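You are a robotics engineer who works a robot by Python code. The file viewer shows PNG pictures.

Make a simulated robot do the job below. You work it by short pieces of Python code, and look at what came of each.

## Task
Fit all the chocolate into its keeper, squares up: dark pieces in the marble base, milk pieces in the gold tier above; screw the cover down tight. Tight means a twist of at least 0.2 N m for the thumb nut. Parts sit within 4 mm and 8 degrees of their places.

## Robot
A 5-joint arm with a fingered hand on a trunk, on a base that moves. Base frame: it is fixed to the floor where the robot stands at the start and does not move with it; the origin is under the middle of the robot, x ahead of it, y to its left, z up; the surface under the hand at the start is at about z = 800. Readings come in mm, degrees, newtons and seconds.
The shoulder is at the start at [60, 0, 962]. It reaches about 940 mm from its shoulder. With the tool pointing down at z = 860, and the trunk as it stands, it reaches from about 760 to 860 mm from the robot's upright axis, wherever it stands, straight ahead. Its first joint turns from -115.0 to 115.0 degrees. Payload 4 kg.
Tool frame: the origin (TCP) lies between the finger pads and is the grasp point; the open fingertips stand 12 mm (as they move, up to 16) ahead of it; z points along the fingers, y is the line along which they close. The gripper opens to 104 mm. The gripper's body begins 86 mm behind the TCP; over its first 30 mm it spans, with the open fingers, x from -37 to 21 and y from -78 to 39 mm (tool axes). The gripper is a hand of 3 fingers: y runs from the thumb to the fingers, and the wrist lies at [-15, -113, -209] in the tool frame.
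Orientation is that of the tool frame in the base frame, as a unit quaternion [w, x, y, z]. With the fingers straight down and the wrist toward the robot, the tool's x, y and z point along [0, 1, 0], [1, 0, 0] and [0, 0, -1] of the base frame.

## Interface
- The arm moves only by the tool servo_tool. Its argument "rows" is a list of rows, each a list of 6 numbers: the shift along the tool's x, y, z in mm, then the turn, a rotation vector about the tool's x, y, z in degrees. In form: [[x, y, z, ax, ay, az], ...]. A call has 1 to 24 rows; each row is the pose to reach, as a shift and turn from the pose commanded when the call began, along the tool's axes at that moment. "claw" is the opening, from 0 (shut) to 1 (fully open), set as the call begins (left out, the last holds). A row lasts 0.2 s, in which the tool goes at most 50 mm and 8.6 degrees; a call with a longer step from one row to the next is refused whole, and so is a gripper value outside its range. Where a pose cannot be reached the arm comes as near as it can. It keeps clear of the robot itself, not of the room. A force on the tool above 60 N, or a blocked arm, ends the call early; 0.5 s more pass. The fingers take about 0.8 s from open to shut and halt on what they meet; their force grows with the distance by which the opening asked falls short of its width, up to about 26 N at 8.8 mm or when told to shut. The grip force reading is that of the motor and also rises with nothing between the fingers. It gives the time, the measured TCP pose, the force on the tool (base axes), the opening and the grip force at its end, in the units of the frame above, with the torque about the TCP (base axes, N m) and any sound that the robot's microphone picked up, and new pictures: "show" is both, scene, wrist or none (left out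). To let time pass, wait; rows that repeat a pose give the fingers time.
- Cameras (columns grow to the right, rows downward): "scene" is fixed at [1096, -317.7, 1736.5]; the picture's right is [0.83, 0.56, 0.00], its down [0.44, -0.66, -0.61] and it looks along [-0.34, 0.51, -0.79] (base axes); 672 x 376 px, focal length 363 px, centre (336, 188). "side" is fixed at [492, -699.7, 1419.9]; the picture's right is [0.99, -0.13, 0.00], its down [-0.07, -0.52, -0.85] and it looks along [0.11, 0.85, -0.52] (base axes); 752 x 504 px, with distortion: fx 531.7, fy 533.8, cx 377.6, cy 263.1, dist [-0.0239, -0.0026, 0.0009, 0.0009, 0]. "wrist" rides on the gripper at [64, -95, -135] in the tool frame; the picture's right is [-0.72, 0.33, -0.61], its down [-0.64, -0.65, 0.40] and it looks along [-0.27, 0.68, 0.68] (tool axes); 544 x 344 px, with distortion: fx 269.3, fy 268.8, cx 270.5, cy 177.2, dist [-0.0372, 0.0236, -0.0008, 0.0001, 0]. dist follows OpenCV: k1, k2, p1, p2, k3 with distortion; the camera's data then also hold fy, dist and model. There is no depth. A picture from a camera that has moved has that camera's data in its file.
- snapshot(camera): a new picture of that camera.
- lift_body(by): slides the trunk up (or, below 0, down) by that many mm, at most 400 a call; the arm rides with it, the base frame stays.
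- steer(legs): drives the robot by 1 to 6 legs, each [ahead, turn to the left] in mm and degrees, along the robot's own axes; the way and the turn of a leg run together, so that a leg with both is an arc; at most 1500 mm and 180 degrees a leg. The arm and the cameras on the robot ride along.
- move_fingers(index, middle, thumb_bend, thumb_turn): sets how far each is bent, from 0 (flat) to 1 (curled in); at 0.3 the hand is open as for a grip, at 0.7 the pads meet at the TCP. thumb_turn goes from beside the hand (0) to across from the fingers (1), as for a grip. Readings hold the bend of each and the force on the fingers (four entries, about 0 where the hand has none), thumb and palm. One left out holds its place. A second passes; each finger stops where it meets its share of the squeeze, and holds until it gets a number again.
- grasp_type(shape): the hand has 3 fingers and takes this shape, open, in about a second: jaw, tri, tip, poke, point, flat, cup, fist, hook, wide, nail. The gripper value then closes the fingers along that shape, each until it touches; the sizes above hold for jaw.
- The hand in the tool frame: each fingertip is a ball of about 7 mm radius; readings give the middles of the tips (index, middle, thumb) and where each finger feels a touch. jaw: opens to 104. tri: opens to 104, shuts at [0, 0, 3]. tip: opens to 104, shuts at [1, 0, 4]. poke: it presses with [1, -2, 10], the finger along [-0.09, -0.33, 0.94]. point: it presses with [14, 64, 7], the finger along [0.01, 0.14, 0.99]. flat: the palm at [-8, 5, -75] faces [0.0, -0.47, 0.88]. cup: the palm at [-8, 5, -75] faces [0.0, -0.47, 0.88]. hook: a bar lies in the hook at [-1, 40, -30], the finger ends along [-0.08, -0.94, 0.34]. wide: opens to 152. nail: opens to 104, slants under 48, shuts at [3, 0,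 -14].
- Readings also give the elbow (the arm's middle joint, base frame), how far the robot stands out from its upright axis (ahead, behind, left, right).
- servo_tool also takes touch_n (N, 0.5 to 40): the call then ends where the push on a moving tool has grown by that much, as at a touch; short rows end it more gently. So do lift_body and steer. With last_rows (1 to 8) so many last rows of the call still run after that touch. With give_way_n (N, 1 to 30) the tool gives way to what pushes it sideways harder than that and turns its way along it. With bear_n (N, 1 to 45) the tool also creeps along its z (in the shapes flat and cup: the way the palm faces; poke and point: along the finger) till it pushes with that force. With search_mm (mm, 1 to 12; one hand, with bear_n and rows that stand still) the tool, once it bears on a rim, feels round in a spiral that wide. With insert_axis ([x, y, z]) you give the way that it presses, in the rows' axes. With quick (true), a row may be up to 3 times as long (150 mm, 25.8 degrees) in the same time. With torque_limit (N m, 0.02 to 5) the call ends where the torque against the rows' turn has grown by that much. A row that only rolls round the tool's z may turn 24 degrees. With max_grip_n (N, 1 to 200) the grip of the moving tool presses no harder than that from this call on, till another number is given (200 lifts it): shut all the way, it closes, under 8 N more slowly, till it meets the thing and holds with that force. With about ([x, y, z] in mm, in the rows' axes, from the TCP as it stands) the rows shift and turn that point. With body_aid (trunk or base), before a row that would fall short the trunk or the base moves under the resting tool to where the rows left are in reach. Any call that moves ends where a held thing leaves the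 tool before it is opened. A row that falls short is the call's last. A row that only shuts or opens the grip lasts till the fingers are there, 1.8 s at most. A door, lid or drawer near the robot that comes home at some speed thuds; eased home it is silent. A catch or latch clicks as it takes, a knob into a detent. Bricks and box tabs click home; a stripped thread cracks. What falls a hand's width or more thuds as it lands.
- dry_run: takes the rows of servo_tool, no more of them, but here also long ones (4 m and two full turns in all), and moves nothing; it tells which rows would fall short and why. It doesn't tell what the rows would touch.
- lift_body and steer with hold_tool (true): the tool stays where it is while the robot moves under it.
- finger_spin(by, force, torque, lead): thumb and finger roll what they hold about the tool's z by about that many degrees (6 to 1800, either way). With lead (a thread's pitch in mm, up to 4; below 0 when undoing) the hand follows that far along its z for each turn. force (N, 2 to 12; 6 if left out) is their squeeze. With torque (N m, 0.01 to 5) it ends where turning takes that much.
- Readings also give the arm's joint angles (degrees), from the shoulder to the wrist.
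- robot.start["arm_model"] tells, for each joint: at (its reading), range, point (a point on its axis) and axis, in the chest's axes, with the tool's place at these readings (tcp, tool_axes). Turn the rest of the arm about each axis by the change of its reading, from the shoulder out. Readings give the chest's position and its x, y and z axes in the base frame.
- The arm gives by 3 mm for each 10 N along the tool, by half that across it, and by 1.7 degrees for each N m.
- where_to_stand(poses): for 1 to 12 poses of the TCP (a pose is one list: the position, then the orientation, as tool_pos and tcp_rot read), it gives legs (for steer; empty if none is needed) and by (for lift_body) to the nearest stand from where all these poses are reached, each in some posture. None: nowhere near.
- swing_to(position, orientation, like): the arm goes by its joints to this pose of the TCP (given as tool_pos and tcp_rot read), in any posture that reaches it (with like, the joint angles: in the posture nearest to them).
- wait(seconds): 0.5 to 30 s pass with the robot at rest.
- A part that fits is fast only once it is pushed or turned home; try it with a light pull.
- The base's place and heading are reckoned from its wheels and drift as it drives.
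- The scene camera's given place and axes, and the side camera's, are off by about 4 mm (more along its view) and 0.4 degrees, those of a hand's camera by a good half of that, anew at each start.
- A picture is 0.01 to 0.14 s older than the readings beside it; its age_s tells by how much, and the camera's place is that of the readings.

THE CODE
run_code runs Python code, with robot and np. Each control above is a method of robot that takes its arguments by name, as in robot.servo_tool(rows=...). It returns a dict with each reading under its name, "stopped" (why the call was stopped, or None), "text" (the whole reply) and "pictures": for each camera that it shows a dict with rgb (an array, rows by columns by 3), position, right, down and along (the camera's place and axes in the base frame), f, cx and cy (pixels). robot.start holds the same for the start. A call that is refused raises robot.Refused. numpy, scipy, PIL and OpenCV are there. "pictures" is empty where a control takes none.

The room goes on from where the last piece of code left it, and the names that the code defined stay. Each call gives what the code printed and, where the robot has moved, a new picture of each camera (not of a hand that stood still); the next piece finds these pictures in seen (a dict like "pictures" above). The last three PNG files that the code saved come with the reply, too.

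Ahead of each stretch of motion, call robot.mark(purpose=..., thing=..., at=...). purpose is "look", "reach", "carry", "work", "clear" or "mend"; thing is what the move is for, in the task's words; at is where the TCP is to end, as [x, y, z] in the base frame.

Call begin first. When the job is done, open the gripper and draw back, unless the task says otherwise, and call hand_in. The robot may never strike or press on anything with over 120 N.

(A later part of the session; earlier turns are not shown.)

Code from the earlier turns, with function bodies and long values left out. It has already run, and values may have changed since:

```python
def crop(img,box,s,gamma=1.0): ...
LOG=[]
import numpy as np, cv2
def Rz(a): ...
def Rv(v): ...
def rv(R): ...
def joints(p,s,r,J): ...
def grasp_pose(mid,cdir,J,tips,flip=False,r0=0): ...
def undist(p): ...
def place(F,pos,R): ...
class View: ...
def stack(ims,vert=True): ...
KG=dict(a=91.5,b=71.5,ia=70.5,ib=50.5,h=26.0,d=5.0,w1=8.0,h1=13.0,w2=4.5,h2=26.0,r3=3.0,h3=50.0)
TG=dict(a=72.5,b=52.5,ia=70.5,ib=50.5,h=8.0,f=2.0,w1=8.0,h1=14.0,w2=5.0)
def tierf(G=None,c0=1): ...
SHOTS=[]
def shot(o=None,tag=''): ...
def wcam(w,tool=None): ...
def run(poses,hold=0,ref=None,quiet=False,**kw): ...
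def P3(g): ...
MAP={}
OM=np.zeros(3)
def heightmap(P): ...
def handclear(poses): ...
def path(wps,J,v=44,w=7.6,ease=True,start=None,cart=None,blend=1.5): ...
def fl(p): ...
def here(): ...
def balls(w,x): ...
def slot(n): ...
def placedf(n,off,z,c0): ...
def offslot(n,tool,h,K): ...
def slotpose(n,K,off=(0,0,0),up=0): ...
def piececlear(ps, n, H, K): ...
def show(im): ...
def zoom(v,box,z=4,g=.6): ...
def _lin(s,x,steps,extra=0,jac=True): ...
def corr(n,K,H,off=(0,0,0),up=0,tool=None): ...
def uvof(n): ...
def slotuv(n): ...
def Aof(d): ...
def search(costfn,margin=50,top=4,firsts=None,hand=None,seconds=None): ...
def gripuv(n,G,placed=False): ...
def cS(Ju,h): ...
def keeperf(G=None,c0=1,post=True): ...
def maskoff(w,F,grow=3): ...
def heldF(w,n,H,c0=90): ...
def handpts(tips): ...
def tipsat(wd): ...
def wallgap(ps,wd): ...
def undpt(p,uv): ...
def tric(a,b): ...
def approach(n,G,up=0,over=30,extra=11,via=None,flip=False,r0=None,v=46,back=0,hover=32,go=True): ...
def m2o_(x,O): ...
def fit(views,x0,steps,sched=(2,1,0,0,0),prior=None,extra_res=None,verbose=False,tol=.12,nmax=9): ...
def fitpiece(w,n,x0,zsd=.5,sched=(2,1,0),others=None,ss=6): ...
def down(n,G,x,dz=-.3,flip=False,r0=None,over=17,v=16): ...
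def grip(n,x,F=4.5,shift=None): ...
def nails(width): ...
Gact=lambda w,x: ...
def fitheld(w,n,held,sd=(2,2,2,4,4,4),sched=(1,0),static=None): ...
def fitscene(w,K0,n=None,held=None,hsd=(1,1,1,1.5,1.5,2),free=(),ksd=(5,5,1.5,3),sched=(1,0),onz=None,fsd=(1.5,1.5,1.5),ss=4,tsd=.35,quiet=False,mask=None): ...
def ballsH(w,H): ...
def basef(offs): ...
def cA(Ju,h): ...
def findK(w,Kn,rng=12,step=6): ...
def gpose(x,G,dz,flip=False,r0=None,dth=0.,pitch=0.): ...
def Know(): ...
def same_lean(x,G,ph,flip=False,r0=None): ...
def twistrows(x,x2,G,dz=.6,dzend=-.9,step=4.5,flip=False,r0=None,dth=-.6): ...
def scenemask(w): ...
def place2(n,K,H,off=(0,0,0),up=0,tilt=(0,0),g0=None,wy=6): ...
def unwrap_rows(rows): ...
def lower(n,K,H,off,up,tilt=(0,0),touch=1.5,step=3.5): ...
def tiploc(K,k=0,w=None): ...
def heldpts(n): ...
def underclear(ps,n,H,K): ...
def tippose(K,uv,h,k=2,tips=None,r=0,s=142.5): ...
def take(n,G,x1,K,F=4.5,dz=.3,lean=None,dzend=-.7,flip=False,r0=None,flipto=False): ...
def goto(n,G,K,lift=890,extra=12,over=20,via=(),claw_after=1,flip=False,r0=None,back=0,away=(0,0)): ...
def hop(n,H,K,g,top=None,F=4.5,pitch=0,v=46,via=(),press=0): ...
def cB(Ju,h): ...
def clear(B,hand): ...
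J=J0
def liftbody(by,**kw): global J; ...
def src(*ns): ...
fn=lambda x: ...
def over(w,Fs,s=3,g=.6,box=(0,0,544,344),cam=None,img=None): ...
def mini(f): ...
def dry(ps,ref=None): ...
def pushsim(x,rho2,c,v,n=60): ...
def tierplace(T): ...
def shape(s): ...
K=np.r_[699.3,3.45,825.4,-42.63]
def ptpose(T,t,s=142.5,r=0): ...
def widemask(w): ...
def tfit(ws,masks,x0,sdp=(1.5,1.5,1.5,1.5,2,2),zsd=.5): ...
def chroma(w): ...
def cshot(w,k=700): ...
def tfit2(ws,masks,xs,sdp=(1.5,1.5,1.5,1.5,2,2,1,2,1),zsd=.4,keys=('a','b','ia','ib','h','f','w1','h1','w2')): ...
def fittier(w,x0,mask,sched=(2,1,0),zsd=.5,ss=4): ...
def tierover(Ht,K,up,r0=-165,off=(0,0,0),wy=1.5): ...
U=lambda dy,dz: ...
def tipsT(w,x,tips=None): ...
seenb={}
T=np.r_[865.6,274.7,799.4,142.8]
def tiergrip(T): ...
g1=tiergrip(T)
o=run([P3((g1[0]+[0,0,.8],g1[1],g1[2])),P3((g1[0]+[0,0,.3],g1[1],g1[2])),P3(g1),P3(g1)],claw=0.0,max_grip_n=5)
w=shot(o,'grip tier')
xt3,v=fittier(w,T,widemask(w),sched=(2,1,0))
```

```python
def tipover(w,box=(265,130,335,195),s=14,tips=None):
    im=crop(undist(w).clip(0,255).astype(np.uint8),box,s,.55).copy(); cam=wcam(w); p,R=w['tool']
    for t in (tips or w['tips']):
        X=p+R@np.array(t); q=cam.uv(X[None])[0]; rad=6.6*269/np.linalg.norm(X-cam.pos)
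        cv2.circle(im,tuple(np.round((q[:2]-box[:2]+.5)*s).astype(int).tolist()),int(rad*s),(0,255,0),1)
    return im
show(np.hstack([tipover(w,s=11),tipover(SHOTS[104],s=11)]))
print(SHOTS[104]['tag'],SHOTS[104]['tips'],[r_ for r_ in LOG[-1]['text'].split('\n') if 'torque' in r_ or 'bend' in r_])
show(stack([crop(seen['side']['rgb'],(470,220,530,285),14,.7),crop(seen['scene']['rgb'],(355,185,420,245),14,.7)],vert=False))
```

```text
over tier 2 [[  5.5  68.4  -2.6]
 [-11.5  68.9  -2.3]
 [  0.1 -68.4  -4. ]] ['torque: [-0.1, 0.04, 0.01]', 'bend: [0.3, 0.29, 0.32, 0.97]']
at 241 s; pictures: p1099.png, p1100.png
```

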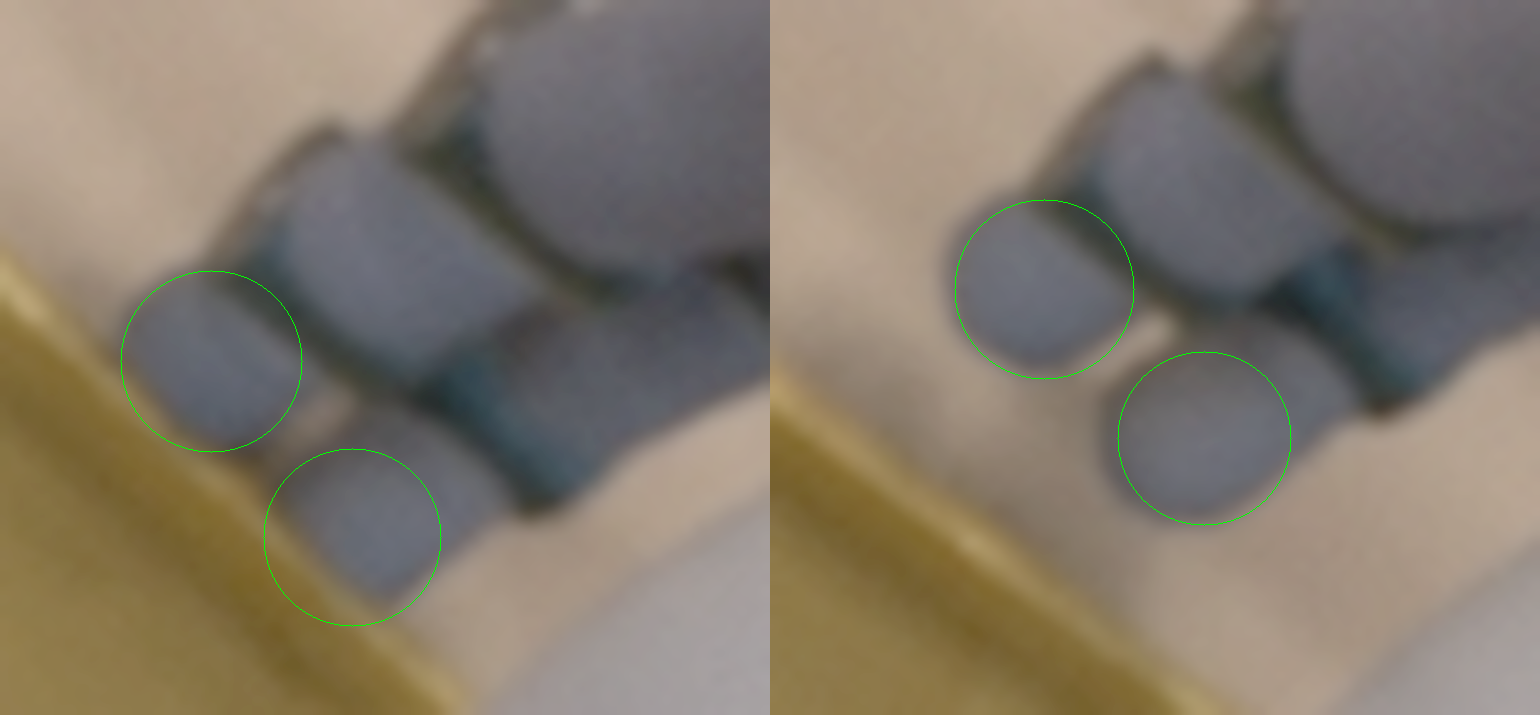

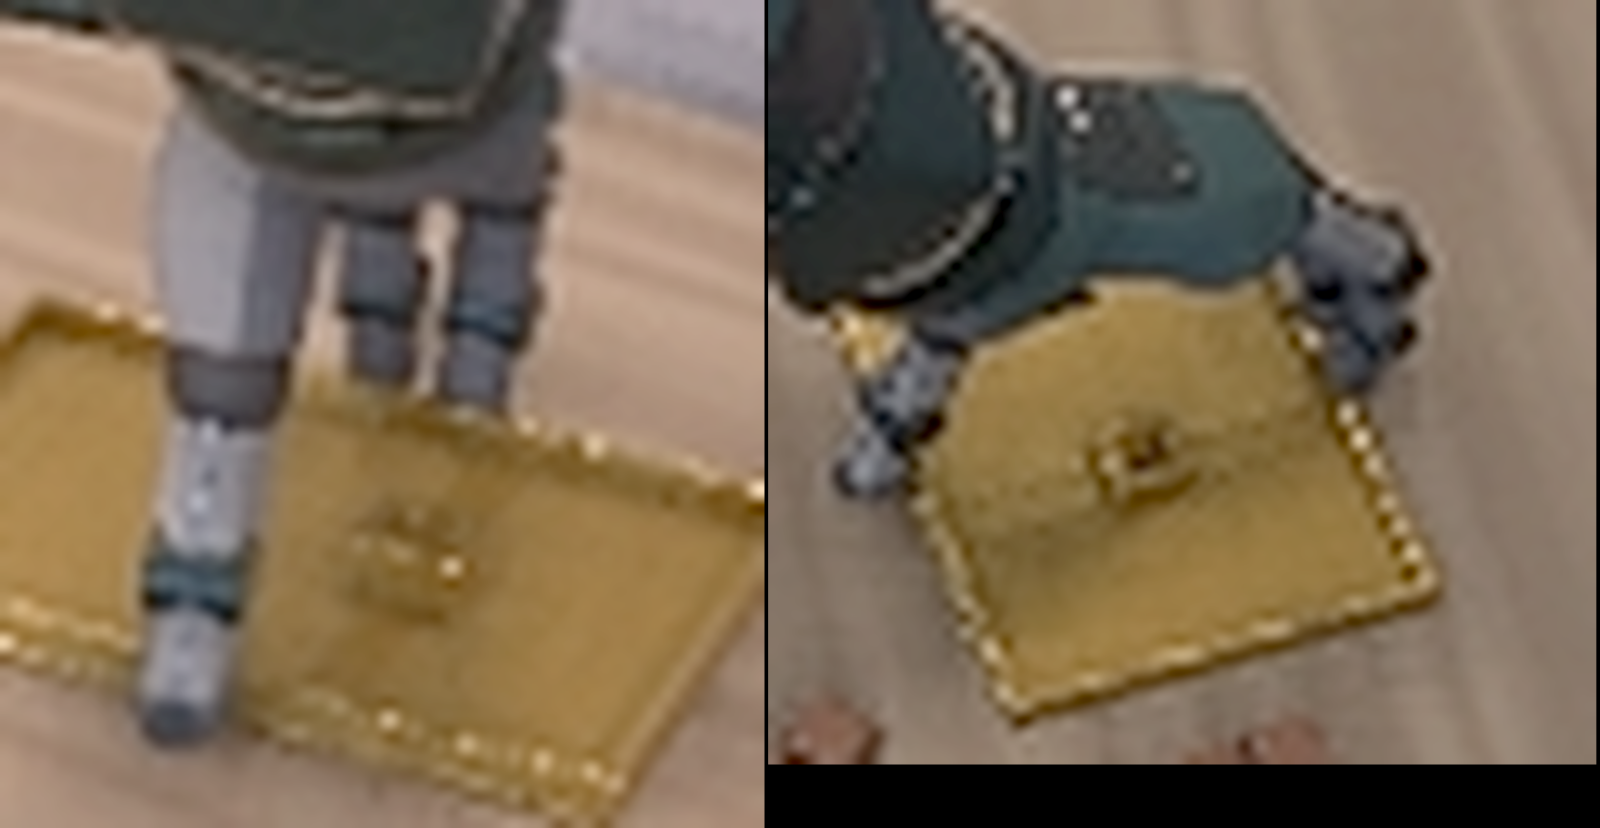

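```python
p,R=w['tool']; Ht=(R.T@(xt3[:3]-p),R.T@Rz(xt3[3]))
gE,e=tierover(Ht,K,38.7+7); print(gE,e,joints(*gE,J).round(1))
TP=np.array([[a,b,0] for a in np.linspace(-74,74,38) for b in np.linspace(-54,54,28)])
def tierclear(ps,Ht):
    pts=TP@Ht[1].T+Ht[0]; c=K[:3]+Rz(K[3])@[-20,0,KG['h3']-KG['d']]; out=[]; keep=MAP.pop('tier',None)
    for p,R in ps:
        P=pts@R.T+p; dh=np.maximum(np.linalg.norm(P[:,:2]-c[:2],axis=1)-3,0); d=np.hypot(dh,np.maximum(P[:,2]-c[2],0)).min()
        Pm=(P[:,:2]-OM[:2])@Rz(OM[2])[:2,:2]; h=np.minimum(heightmap(Pm),831); out.append((int(d),int((P[:,2]-h).min()),int(np.degrees(np.arccos((R@Ht[1])[2,2])))))
    if keep is not None: MAP['tier']=keep
    return out
def flipway(g0,g1,zs,n,ts):
    out=[]
    for t,(tp,z) in zip(ts,zs):
        r=g0[2]+(g1[2]-g0[2])*t; f=lambda r:180-np.degrees(np.arctan(np.tan(np.radians(37.5))*np.cos(np.radians(r))))
        s=f(r)+(g0[1]-f(g0[2]))*(1-t)+(g1[1]-f(g1[2]))*t
        out.append((np.r_[(g0[0]+(g1[0]-g0[0])*tp)[:2],z],s,r))
    return out
g0=here(); wt=np.r_[0,0,.25,.6,np.ones(13),.75,.45,.2,0]; ts=np.cumsum(wt)/wt.sum()
wp=np.r_[0,.1,.5,.9,np.ones(10),.9,.8,.8,.7,.6,.45,.2]; tp=np.cumsum(wp)/wp.sum(); zE=gE[0][2]
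z=np.r_[g0[0][2]+4,822,842,864,882,894,900,902,902,902,902,902,902,902,901,900,898,896,zE+6,zE+3,zE]
gs=flipway(g0,gE,list(zip(tp,z)),0,ts); ps=[P3(g) for g in gs]
print(len(ps),tierclear(ps,Ht)); print([joints(*g,J).round().astype(int).tolist() for g in gs[::2]])
print('steps',[round(float(np.linalg.norm(rv(b[1]@a[1].T))),1) for a,b in zip(ps[:-1],ps[1:])],handclear(ps[2:]))
print(dry(ps)[:400])
```

```text
(array([699.2671696 ,   4.43762191, 887.96097193]), np.float64(217.70320753855938), np.float64(-171.29999999999998)) [ 0.9 -5.2  1.4] [  56.9   60.9  110.6   46.2 -171.3]
21 [(258, 3, 0), (256, 12, 0), (246, 29, 1), (226, 46, 5), (197, 53, 12), (165, 55, 19), (136, 52, 25), (113, 48, 30), (100, 46, 34), (91, 49, 37), (70, 31, 38), (39, 39, 37), (20, 39, 35), (23, 33, 31), (17, 24, 26), (11, 31, 21), (12, 39, 14), (12, 45, 9), (12, 48, 6), (9, 47, 5), (6, 44, 5)]
[[54, 77, 85, -20, 0], [54, 72, 91, -21, -3], [55, 63, 102, -21, -21], [57, 58, 108, -16, -43], [58, 56, 109, -3, -66], [59, 56, 107, 16, -88], [60, 58, 103, 34, -111], [60, 60, 103, 45, -133], [59, 61, 105, 50, -156], [57, 61, 109, 48, -169], [57, 61, 111, 46, -171]]
steps [0.0, 2.9, 7.0, 11.9, 12.1, 12.5, 13.0, 13.6, 14.2, 14.5, 14.5, 14.0, 13.3, 12.4, 11.7, 11.1, 8.0, 4.7, 2.0, 0.0] (37.7, 'pose', 15, 'part', 9)
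every row is in reach
fingertips at the last pose, as now bent (base frame): [[664.0, -48.0, 888.0], [652.0, -36.0, 884.0], [737.0, 48.0, 885.0]]
at 241 s; pictures: scene, wrist, side
```

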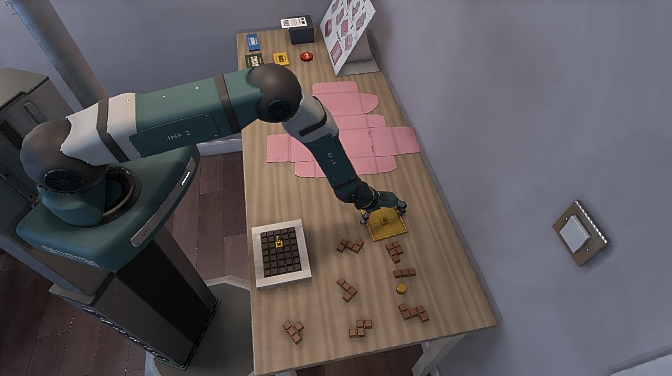

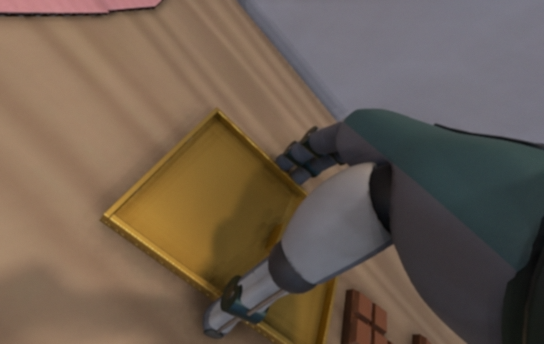

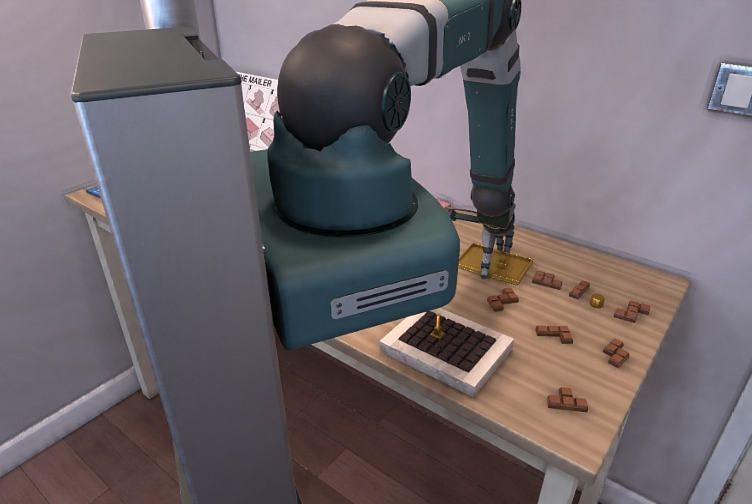

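```python
def fitheldtier(w,Ht,mask,sd=(2,2,2,4,4,3),sched=(2,1,0),static=None):
    cam=wcam(cshot(w)); p,R=w['tool']; F=tierf(); P0_=p+R@Ht[0]; R0_=R@Ht[1]
    fn=lambda x:(cam,place(F,P0_+R0_@x[:3],R0_@Rv(x[3:6]))); x0=np.zeros(6)
    v=View(fn,x0,mask,sig=.9,ss=4,near=4,margin=14,hp=8,static=static); x,s=fit([v],x0,[.3,.3,.4,.4,.4,.3],sched=sched,prior=(x0,sd))
    H=(Ht[0]+Ht[1]@x[:3],Ht[1]@Rv(x[3:])); print('tier in hand moved',x.round(2),'sd',s.round(2),'rms %.1f'%v.rms,'tips',[(H[1].T@(np.array(t)-H[0])).round(1).tolist() for t in w['tips']]); return H,v
robot.mark(purpose='carry',thing='gold tier',at=fl(gE[0]-[0,0,46]))
o=run(ps[:2],claw=0.0,max_grip_n=5); print(o['finger forces'],o['fingertips'],o['torque'])
w=shot(o,'tier lifted'); Ht2,v=fitheldtier(w,Ht,widemask(w)); show(v.pic(3,.7))
```

```text
STOP: stopped in row 2: the held thing left the tool; the commanded pose is now the measured one
t=242.7 at [864.4 273.6 822. ] rd-cmd [array([-0.5,  0.1, -0.3]), array([0.9, 0.5, 0.3])] [-0.14  0.13 -0.  ] F [-0.6, -0.6, 1.9] w 94.7 grip 5.5
['touch: [-, -, [-0.5, -48.4, 10.6]]', 'stopped in row 2: the held thing left the tool; the commanded pose is now the measured one']
[0.0, 0.0, 0.0, 0.0, 1.7, 0.0] [[6.0, 55.7, 3.1], [-11.4, 54.1, 4.8], [0.9, -48.3, 3.8]] [-0.06, 0.02, 0.0]
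tier in hand moved [-0.29 -0.48 -1.8  -2.38 -0.87 -0.43] sd [0.03 0.07 0.08 0.08 0.1  0.05] rms 7.6 tips [[8.4, -55.0, 7.3], [-9.1, -53.9, 5.8], [0.1, 48.8, 8.9]]
at 243 s; pictures: scene, wrist, side, p1101.png
```

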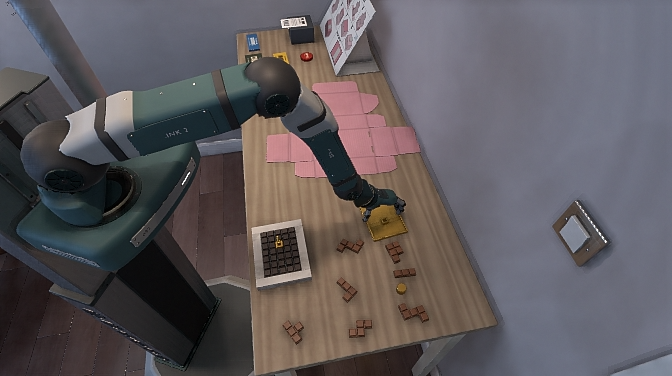

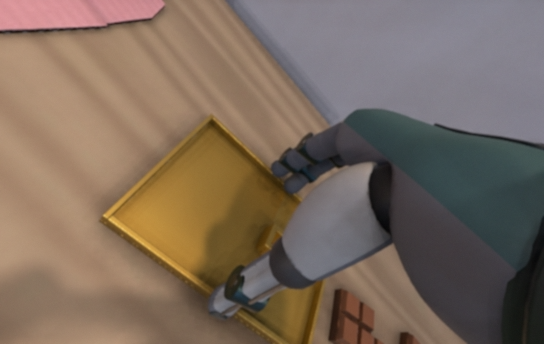

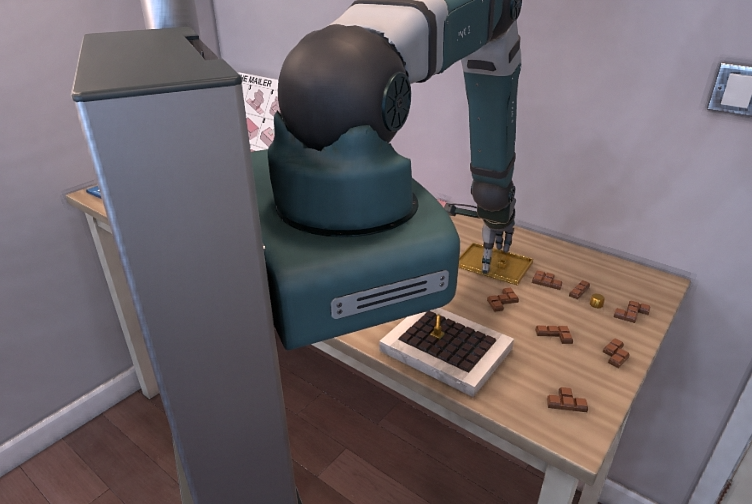

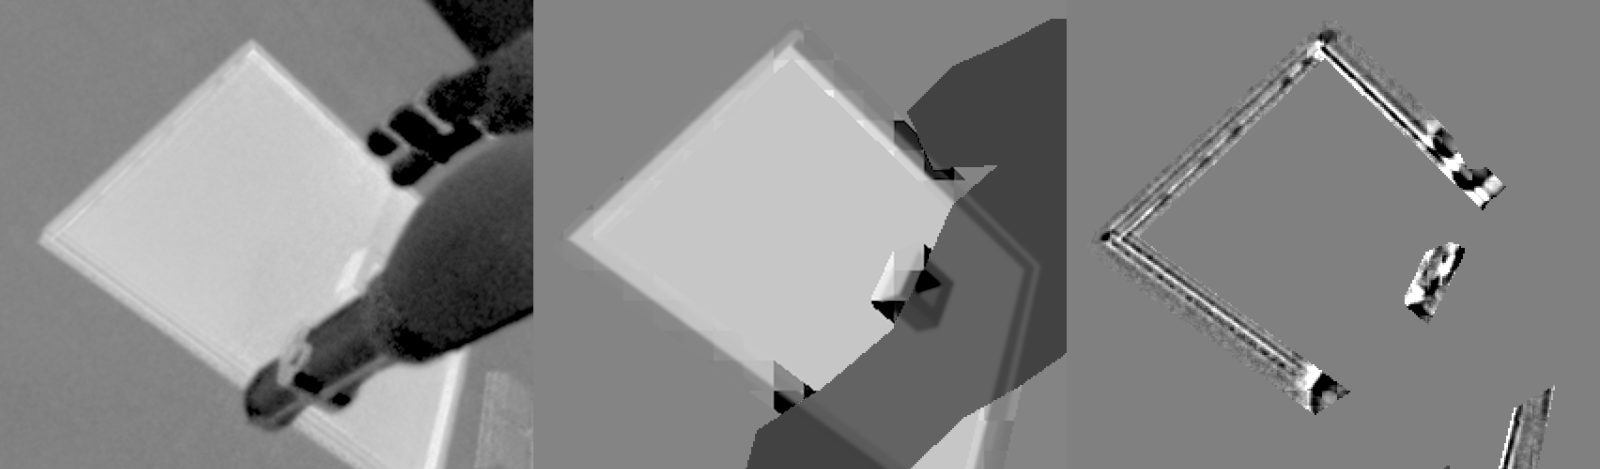

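```python
def coolmask(w,thr=.035,grow=3):
    ch=cv2.GaussianBlur(chroma(w),(0,0),.8); m=(ch<thr).astype(np.uint8)
    m=cv2.morphologyEx(m,cv2.MORPH_CLOSE,cv2.getStructuringElement(cv2.MORPH_ELLIPSE,(21,21)))
    return ~(cv2.dilate(m,cv2.getStructuringElement(cv2.MORPH_ELLIPSE,(2*grow+1,2*grow+1)))>0)
mk=coolmask(w); mk[262:322,218:250]=False
xt4,v=fittier(w,xt3,mk,sched=(2,1,0),zsd=2); print(tipsT(w,xt4)); show(v.pic(3,.7))
Hh=(w['tool'][1].T@(xt4[:3]-w['tool'][0]),w['tool'][1].T@Rz(xt4[3])); fitheldtier(w,Hh,mk,sched=(1,0))
show(stack([crop(seen['side']['rgb'],(450,220,540,295),10,.7),crop(undist(w).clip(0,255).astype(np.uint8),(190,250,290,344),8,.7)],vert=False))
print(LOG[-1]['text'])
```

```text
tier [866.18 276.52 800.63 142.43] sd [0.02 0.03 0.04 0.03] rms 5.1
[[-7.4, 52.1, 19.2], [10.1, 51.1, 17.5], [0.9, -51.6, 16.8]]
tier in hand moved [-0.   -0.59  0.39 -1.76  0.2  -0.03] sd [0.02 0.05 0.06 0.07 0.08 0.03] rms 4.6 tips [[7.3, -52.1, 17.3], [-10.1, -51.0, 15.5], [-1.0, 51.7, 18.0]]
time_s: 242.7
tool_pos: [863.7, 273.4, 821.7]
tcp_rot: [0.002, 0.307, 0.952, 0.007]
force: [-0.6, -0.6, 1.9]
torque: [-0.06, 0.02, 0.0]
width: 94.7
finger_force: 5.5
shape: wide
bend: [0.33, 0.34, 0.32, 0.98]
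finger forces: [0.0, 0.0, 0.0, 0.0, 1.7, 0.0]
fingertips: [[6.0, 55.7, 3.1], [-11.4, 54.1, 4.8], [0.9, -48.3, 3.8]]
touch: [-, -, [-0.5, -48.4, 10.6]]
joint angles: [-36.0, 75.7, 0.0, 86.1, 0.0, -19.7, 0.2]
elbow: [723.0, 52.4, 1354.7]
joints allow a turn about the tool's z of: [0.0, 0.0]
trunk travel left (down, up): [-820.0, 170.0]
robot x, y, heading: [470.3, -239.6, 18.6]
stands out: [609.0, 286.0, 415.0, 326.0]
chest position: [468.7, -243.6, 1306.9]
chest axes: [[0.949, 0.3153, 0.0001], [-0.3153, 0.949, -0.0001], [-0.0001, 0.0001, 1.0]]
stopped in row 2: the held thing left the tool; the commanded pose is now the measured one
at 243 s; pictures: p1102.png, p1103.png
```

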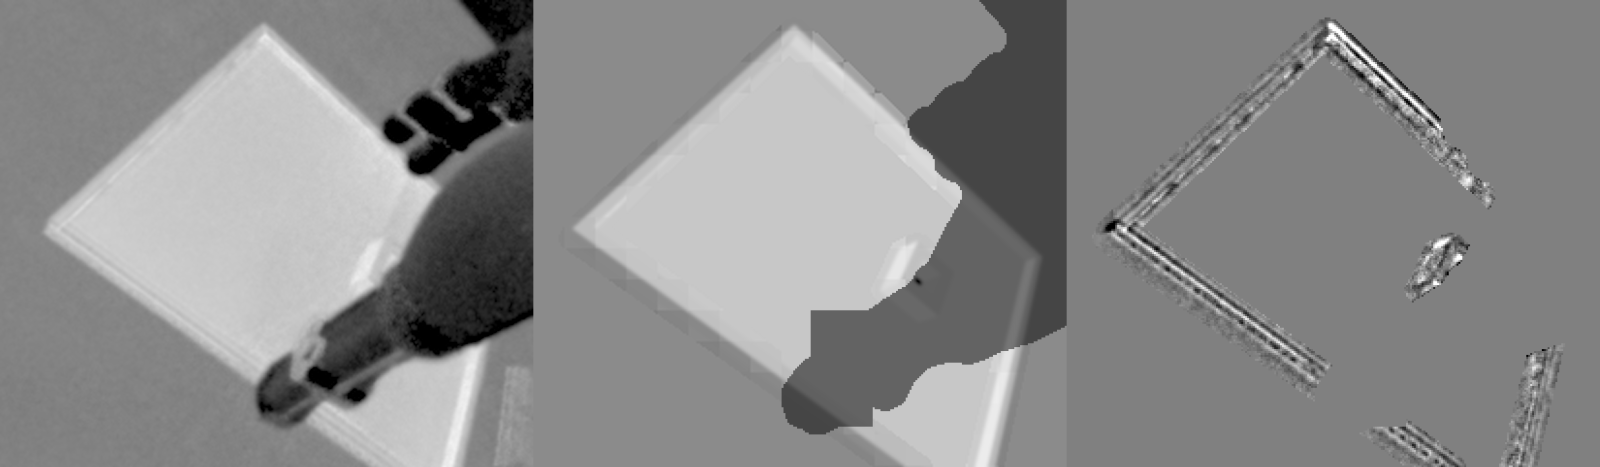

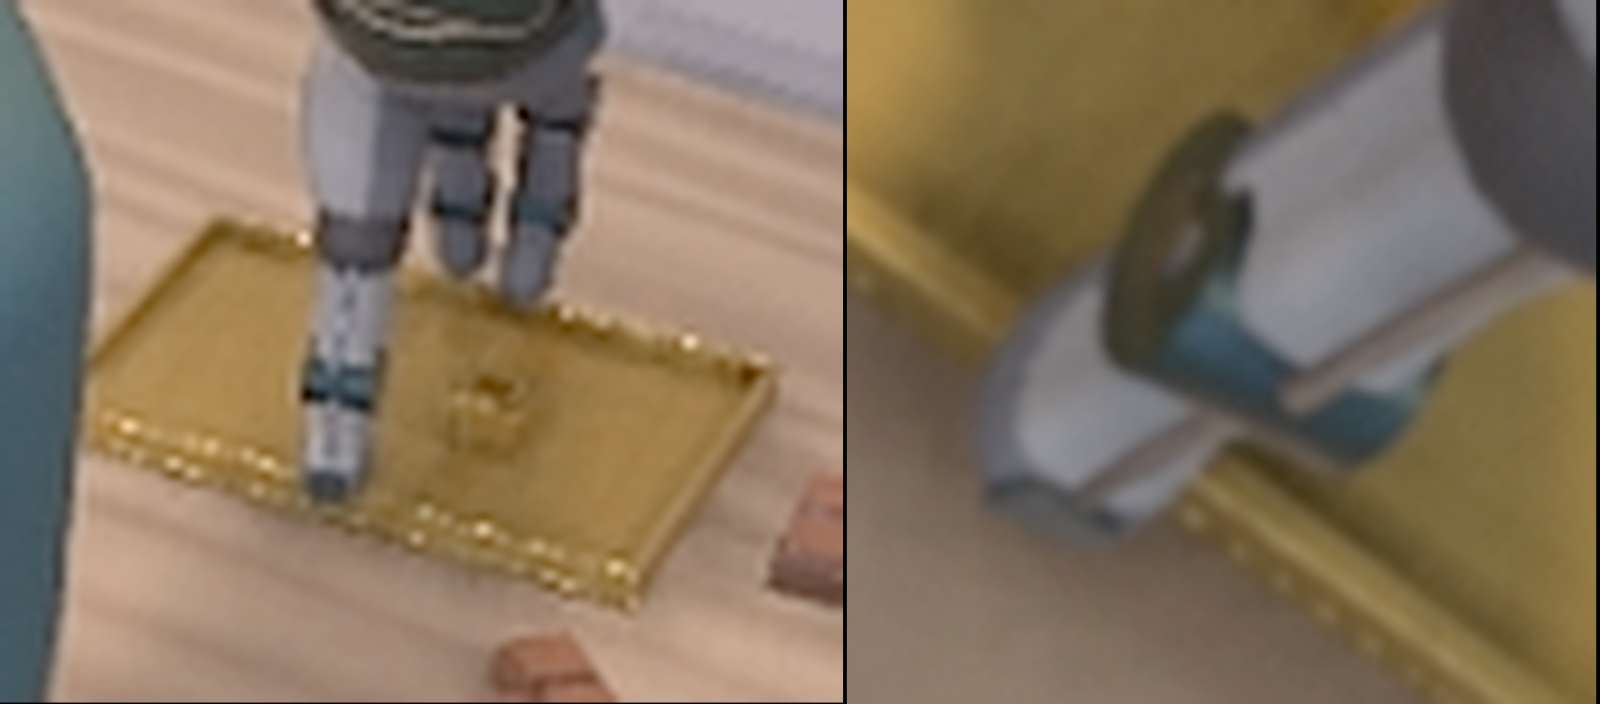

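```python
a=SHOTS[97]; b=SHOTS[103]
show(np.hstack([crop(undist(a).clip(0,255).astype(np.uint8),(35,275,75,315),18,.8),crop(undist(b).clip(0,255).astype(np.uint8),(310,292,350,332),18,.8)]))
print(undist(a).shape, mini(tric))
c=SHOTS[-3]; print([s.get('tag') for s in SHOTS[-5:]])
show(np.vstack([np.hstack([crop(undist(s).clip(0,255).astype(np.uint8),(90,200,140,250),15,.8) for s in (SHOTS[-2],SHOTS[-1])]),np.hstack([crop(undist(s).clip(0,255).astype(np.uint8),(190,100,240,150),15,.8) for s in (SHOTS[-2],SHOTS[-1])])]))
```

```text
(344, 544, 3) CSc .ray|self undpt seen 'scene' [] a call2 call1 0 [] =>ra; CDc .ray|self undpt seen 'side' [] b call2 call1 0 [] =>rb; np .linalg .lstsq|self np .c_ ra, rb unary_negative build_tuple2 [] CDc .pos CSc .pos - None ('rcond',) call3 0 [] =>t; CSc .pos t 0 [] ra * + CDc .pos t 1 [] rb * + =>B, A; A, B + 2 / np .linalg .norm|self A, B - call1 build_tuple2 return_value
['over tier', 'over tier 2', 'grip tier', 'grip tier', 'tier lifted']
at 243 s; pictures: p1104.png, p1105.png
```

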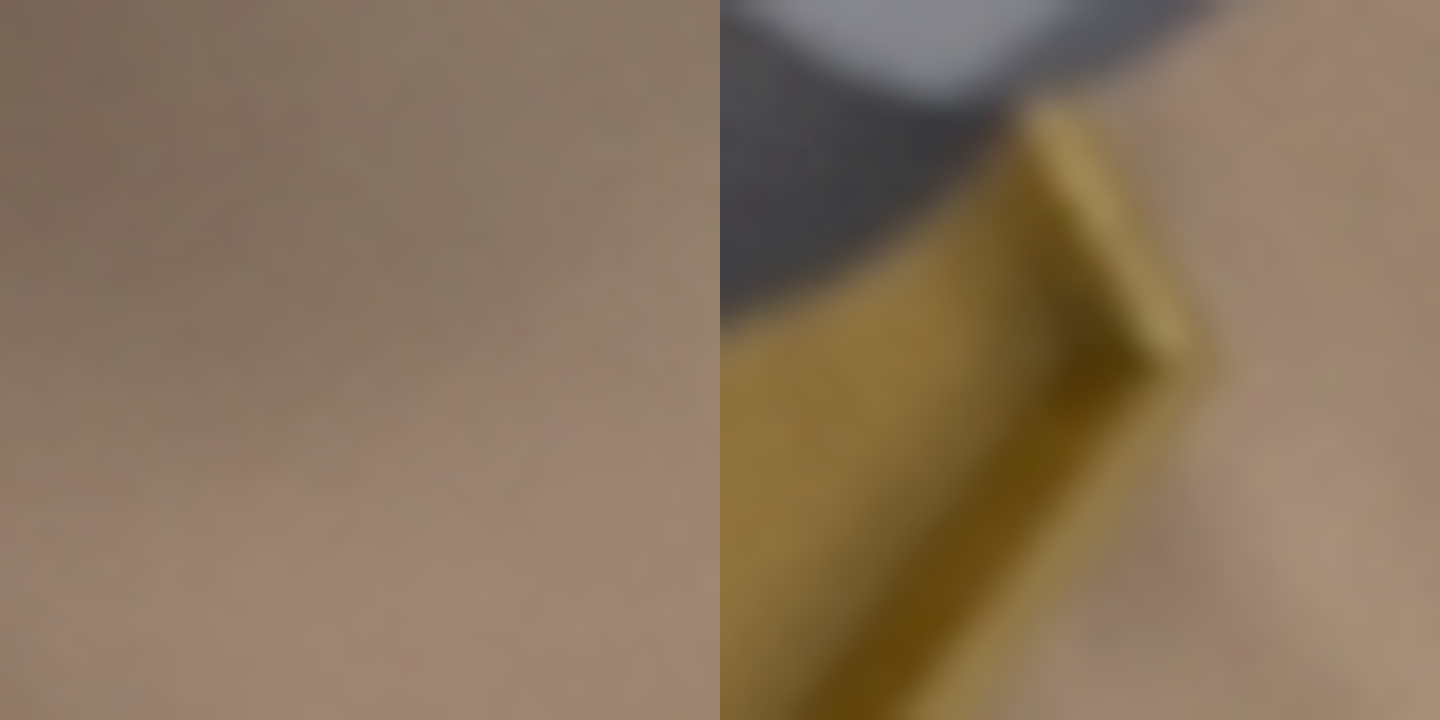

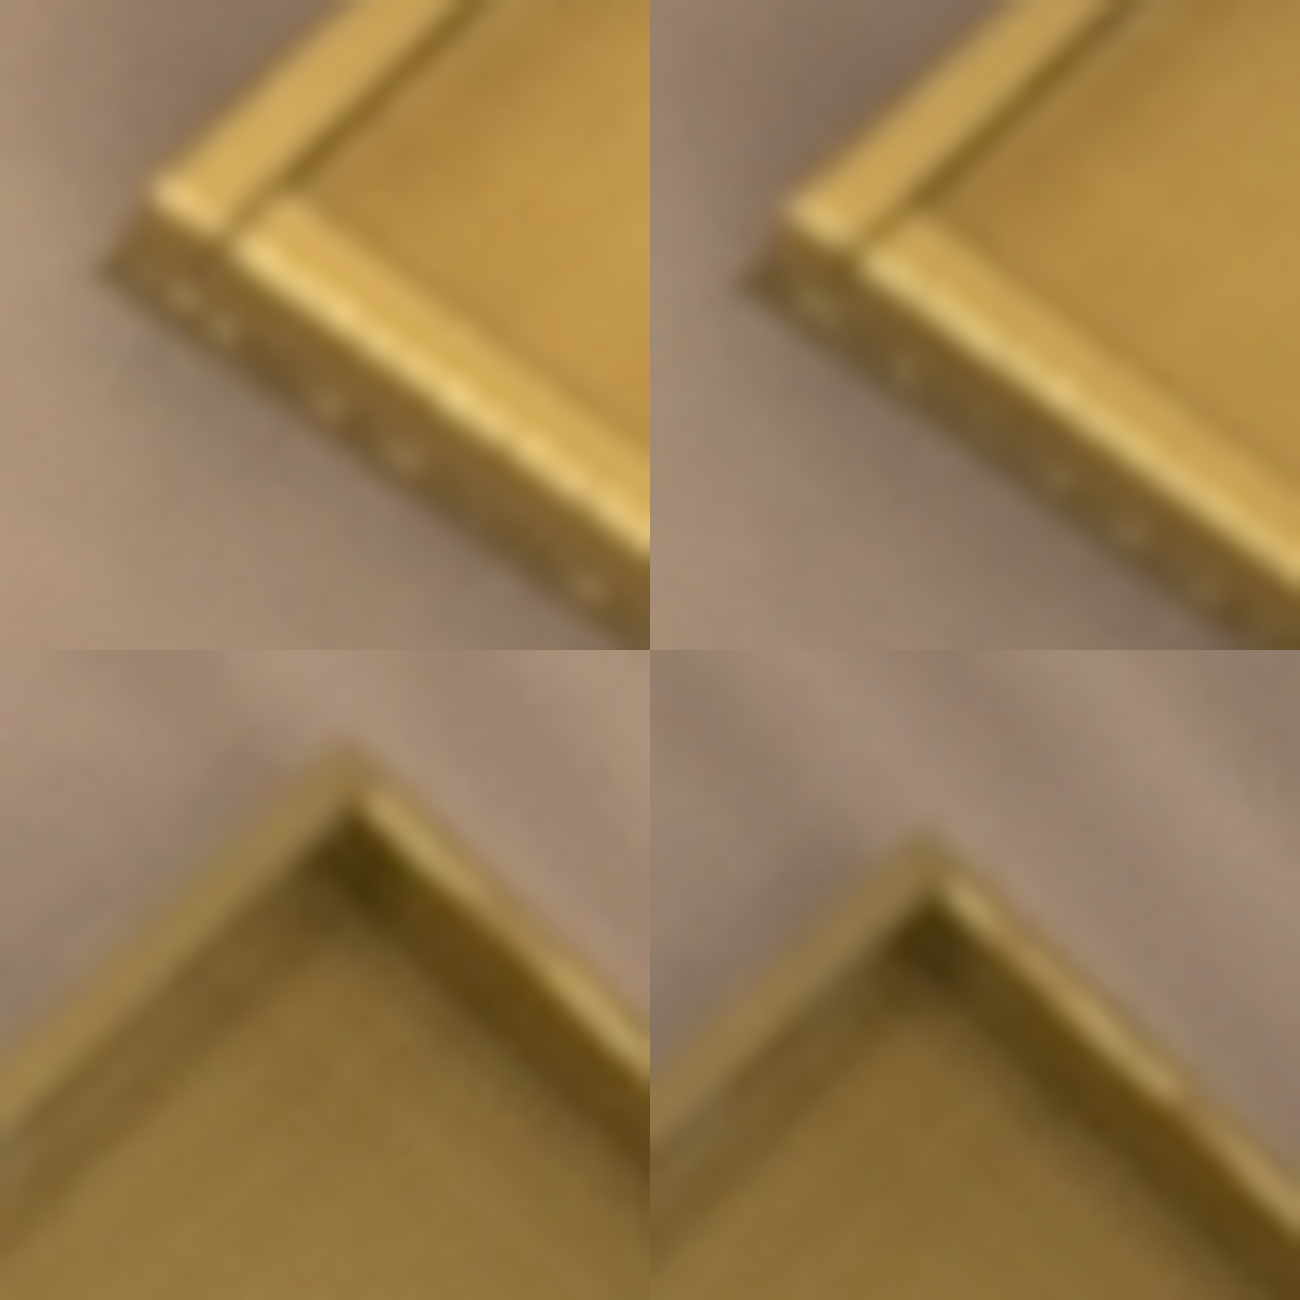

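```python
def tri2r(ca,a,cb,b):
    ra=ca.ray(np.array(a))[0]; rb=cb.ray(np.array(b))[0]; t=np.linalg.lstsq(np.c_[ra,-rb],cb.pos-ca.pos,rcond=None)[0]; A=ca.pos+t[0]*ra; B=cb.pos+t[1]*rb; return ((A+B)/2).round(2),round(float(np.linalg.norm(A-B)),2)
print('back right top corner',tri2r(wcam(SHOTS[97]),(58.2,225.3),wcam(SHOTS[103]),(337.7,311.6)))
for s,top,bot,far in ((SHOTS[-2],(99.5,211.6),(96.0,217.6),(212.3,104.8)),(SHOTS[-1],(98.2,213.0),(95.0,218.6),(207.9,111.0))):
    cam=wcam(s); B=cam.onz(np.array(bot),799.7)[0]
    hs=np.arange(5,14,.1); e=[np.linalg.norm(cam.uv((B+[0,0,h])[None])[0][:2]-top) for h in hs]; h=hs[np.argmin(e)]
    A=cam.onz(np.array(top),799.7+h)[0]; C=cam.onz(np.array(far),799.7+h)[0]; print('h',round(h,1),round(min(e),2),'width',np.linalg.norm(A-C).round(1),A.round(1),C.round(1))
```

```text
back right top corner (array([964.14, 271.54, 808.88]), 1.02)
h 8.5 0.04 width 104.6 [775.8 280.1 808.2] [837.8 364.4 808.2]
h 8.7 0.03 width 106.4 [776.2 282.4 808.4] [840.1 367.5 808.4]
at 243 s; pictures: none, as the robot has not moved
```

```python
TG.update(h=8.5,b=53.5,a=73.6)
T=np.r_[866.4,276.6,799.8,142.5]
def hubgrip(T,dz=0,dx=0):
    N=[[-1.7,15.9,11.8],[-1.7,-16.3,12.3]]
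    return grasp_pose(T[:3]+Rz(T[3])@[-20+dx,0,TG['f']+dz],T[3]+270,J,N)
g1=hubgrip(T,dz=8); print(g1); p,s,r=here()
ps=[P3((p+[0,0,3.5],s,r))]+path([g1],J,v=8,start=P3((p+[0,0,3.5],s,r)))
print(len(ps))
robot.mark(purpose='mend',thing='gold tier',at=fl(hubgrip(T)[0]))
o=run(ps,claw=38/152,max_grip_n=18); w=shot(o,'over hub'); print(o['fingertips'],o['finger forces'])
mk=coolmask(w); xt5,v=fittier(w,T,mk,sched=(2,1,0),zsd=.7); print(tipsT(w,xt5)); show(v.pic(3,.7))
```

```text
(array([881.170317  , 265.75422208, 822.24832772]), np.float64(143.869500077044), np.float64(0.16594897571689982))
5
t=244.4 at [880.9 265.6 821.8] rd-cmd [array([-0.5,  0. , -0.8]), array([-0.6, -0.6, -0.9])] [-0.07  0.02  0.1 ] F [0.5, 0.6, -0.5] w 39.2 grip 7.5
[[7.0, 31.5, 4.3], [-10.9, 24.5, 4.0], [0.2, -22.8, 2.7]] [0.0, 0.0, 0.1, 0.0, 0.0, 0.0]
tier [866.1  276.54 801.35 142.43] sd [0.02 0.03 0.04 0.02] rms 6.2
[[11.3, 31.8, 15.6], [29.2, 24.8, 16.0], [18.3, -22.5, 18.1]]
at 244 s; pictures: scene, wrist, side, p1106.png
```

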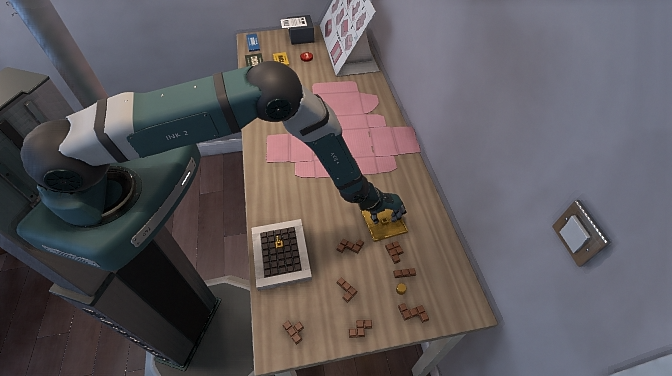

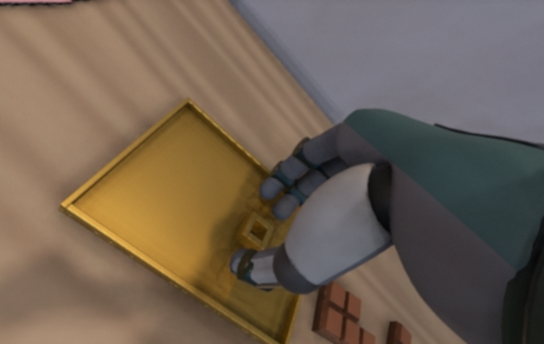

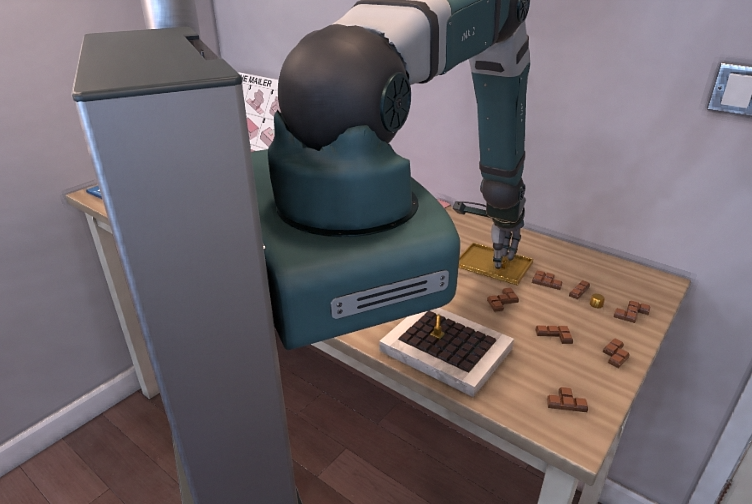

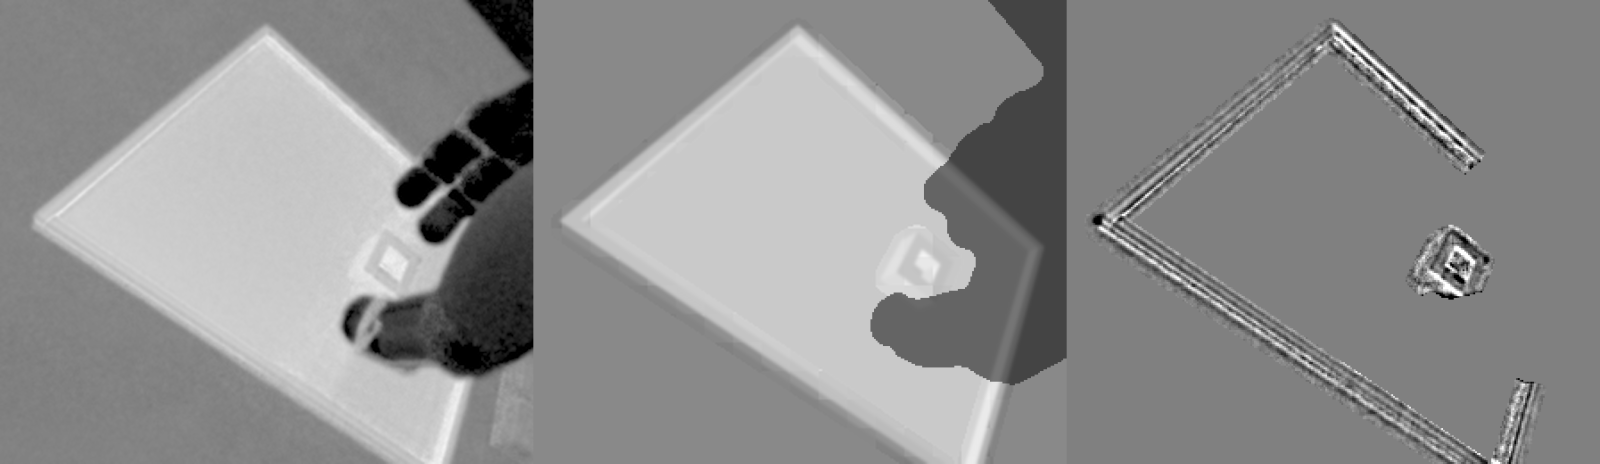

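```python
X,vs=tfit2([cshot(SHOTS[103]),cshot(SHOTS[104]),cshot(w)],[widemask(w),widemask(w),mk],[np.r_[880.3,304.1,799.8,122.3],np.r_[866.3,276.9,800.3,142.6],np.r_[866.4,276.6,800,142.5]],zsd=1.5,sdp=(1.5,1.5,.002,.002,.002,1,1,2,1))
G2=dict(TG,**dict(zip(('a','b','ia','ib','h','f','w1','h1','w2'),X[12:])))
show(vs[2].pic(3,.7))
bx=(225,200,290,265)
show(np.hstack([crop(undist(w).clip(0,255).astype(np.uint8),bx,12,.7),over(w,[(place(tierf(G2),X[8:11],Rz(X[11])),(0,0,255))],s=12,g=.7,box=bx)]))
```

```text
[[879.8  304.09 799.66 122.34]
 [866.67 277.47 799.92 142.58]
 [866.62 277.2  800.95 142.47]] {'a': 73.72, 'b': 54.42, 'ia': 70.6, 'ib': 50.5, 'h': 8.5, 'f': 2.92, 'w1': 9.79, 'h1': 14.48, 'w2': 4.96} [0.02 0.02 0.   0.   0.   0.05 0.04 0.07 0.05] [3.4, 5.0, 5.1]
at 244 s; pictures: p1107.png, p1108.png
```

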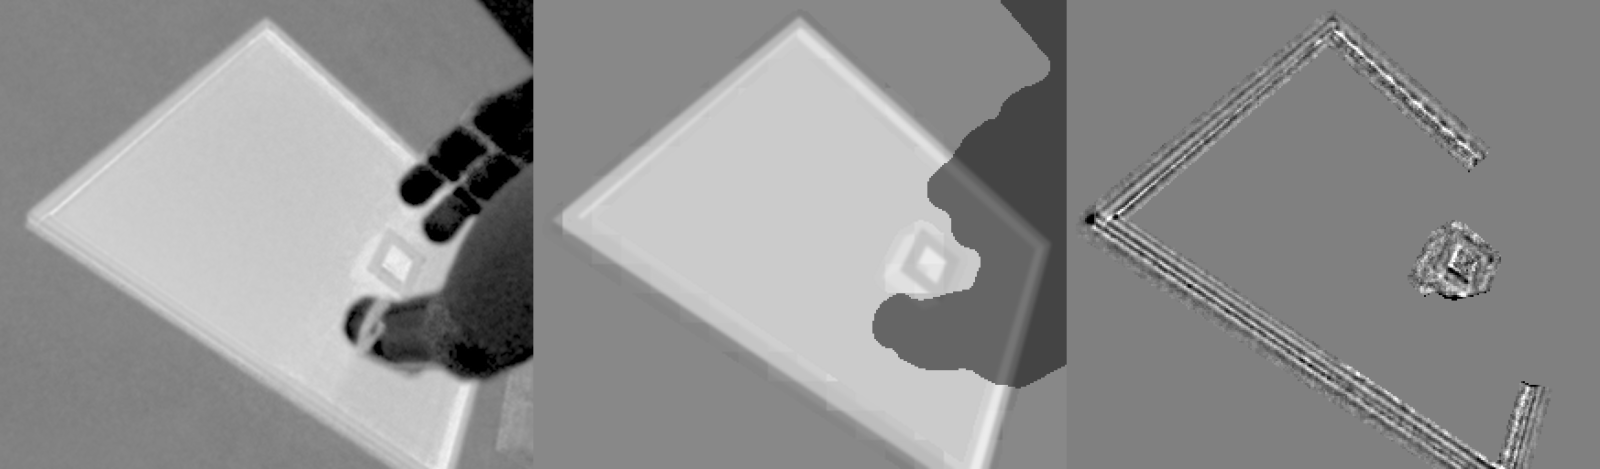

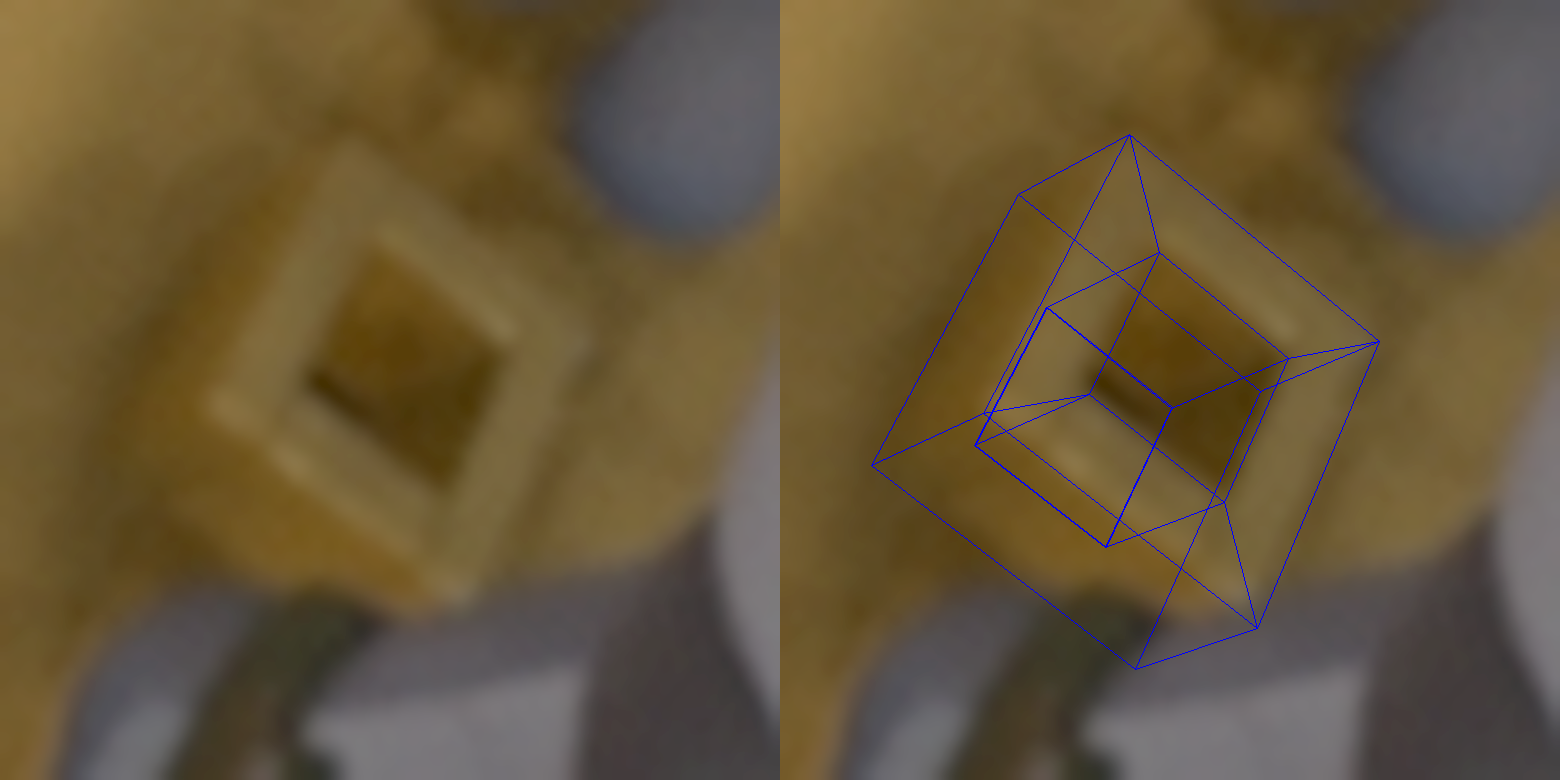

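```python
TG.update(a=73.7,b=54.2,f=2.8,w1=9.7,h1=14.4,w2=5.0)
T=np.r_[866.6,277.1,800.3,142.47]
g1=hubgrip(T,dz=0.2); print(g1)
ps=[P3((g1[0]+[0,0,d],g1[1],g1[2])) for d in (3,.8,0)]
robot.mark(purpose='reach',thing='gold tier',at=fl(g1[0]))
o=run(ps); print(o['fingertips'],o['finger forces'])
o=run([P3(g1)]*3,claw=0.0,max_grip_n=18); print(o['fingertips'],o['finger forces'])
w=shot(o,'grip hub'); mk=coolmask(w); xt6,v=fittier(w,T,mk,sched=(1.5,1,0),zsd=.7); print(tipsT(w,xt6))
show(crop(undist(w).clip(0,255).astype(np.uint8),(210,160,320,290),9,.6))
```

```text
(array([881.36952652, 266.24273325, 815.34918569]), np.float64(143.86942119393518), np.float64(0.21568693713390494))
t=245.8 at [881.  266.2 815.4] rd-cmd [array([-2.2,  0.2,  0.2]), array([ 0. , -0.6, -0. ])] [-0.01 -0.03  0.08] F [0.5, -0.1, 1.8] w 39.4 grip 0.1
['touch: [[9.3, 27.1, 12.0], -, -]']
[[5.7, 26.5, 4.3], [-11.1, 26.3, 3.4], [0.1, -25.4, 2.8]] [2.4, 0.0, 0.0, 0.0, 0.1, 0.0]
t=246.9 at [881.1 266.1 815.4] rd-cmd [array([-2. , -0.1,  0.4]), array([ 0.3, -0.8,  0.2])] [-0.02 -0.02  0.06] F [1.2, 0.9, 0.4] w 21.8 grip 0.0
['mean force: [-0.01, 0.18, 0.53]', 'touch: [[8.9, 15.7, 10.4], [-10.4, 9.7, 5.0], -]']
[[6.1, 16.2, 4.5], [-11.0, 16.0, 3.9], [0.1, -19.0, 2.8]] [1.4, 0.4, 0.1, 0.1, 0.1, 0.0]
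tier [866.24 276.88 800.64 142.13] sd [0.02 0.02 0.03 0.02] rms 5.3
[[12.1, 16.7, 10.1], [29.2, 16.6, 10.6], [18.4, -18.4, 12.3]]
at 247 s; pictures: scene, wrist, side, p1109.png
```

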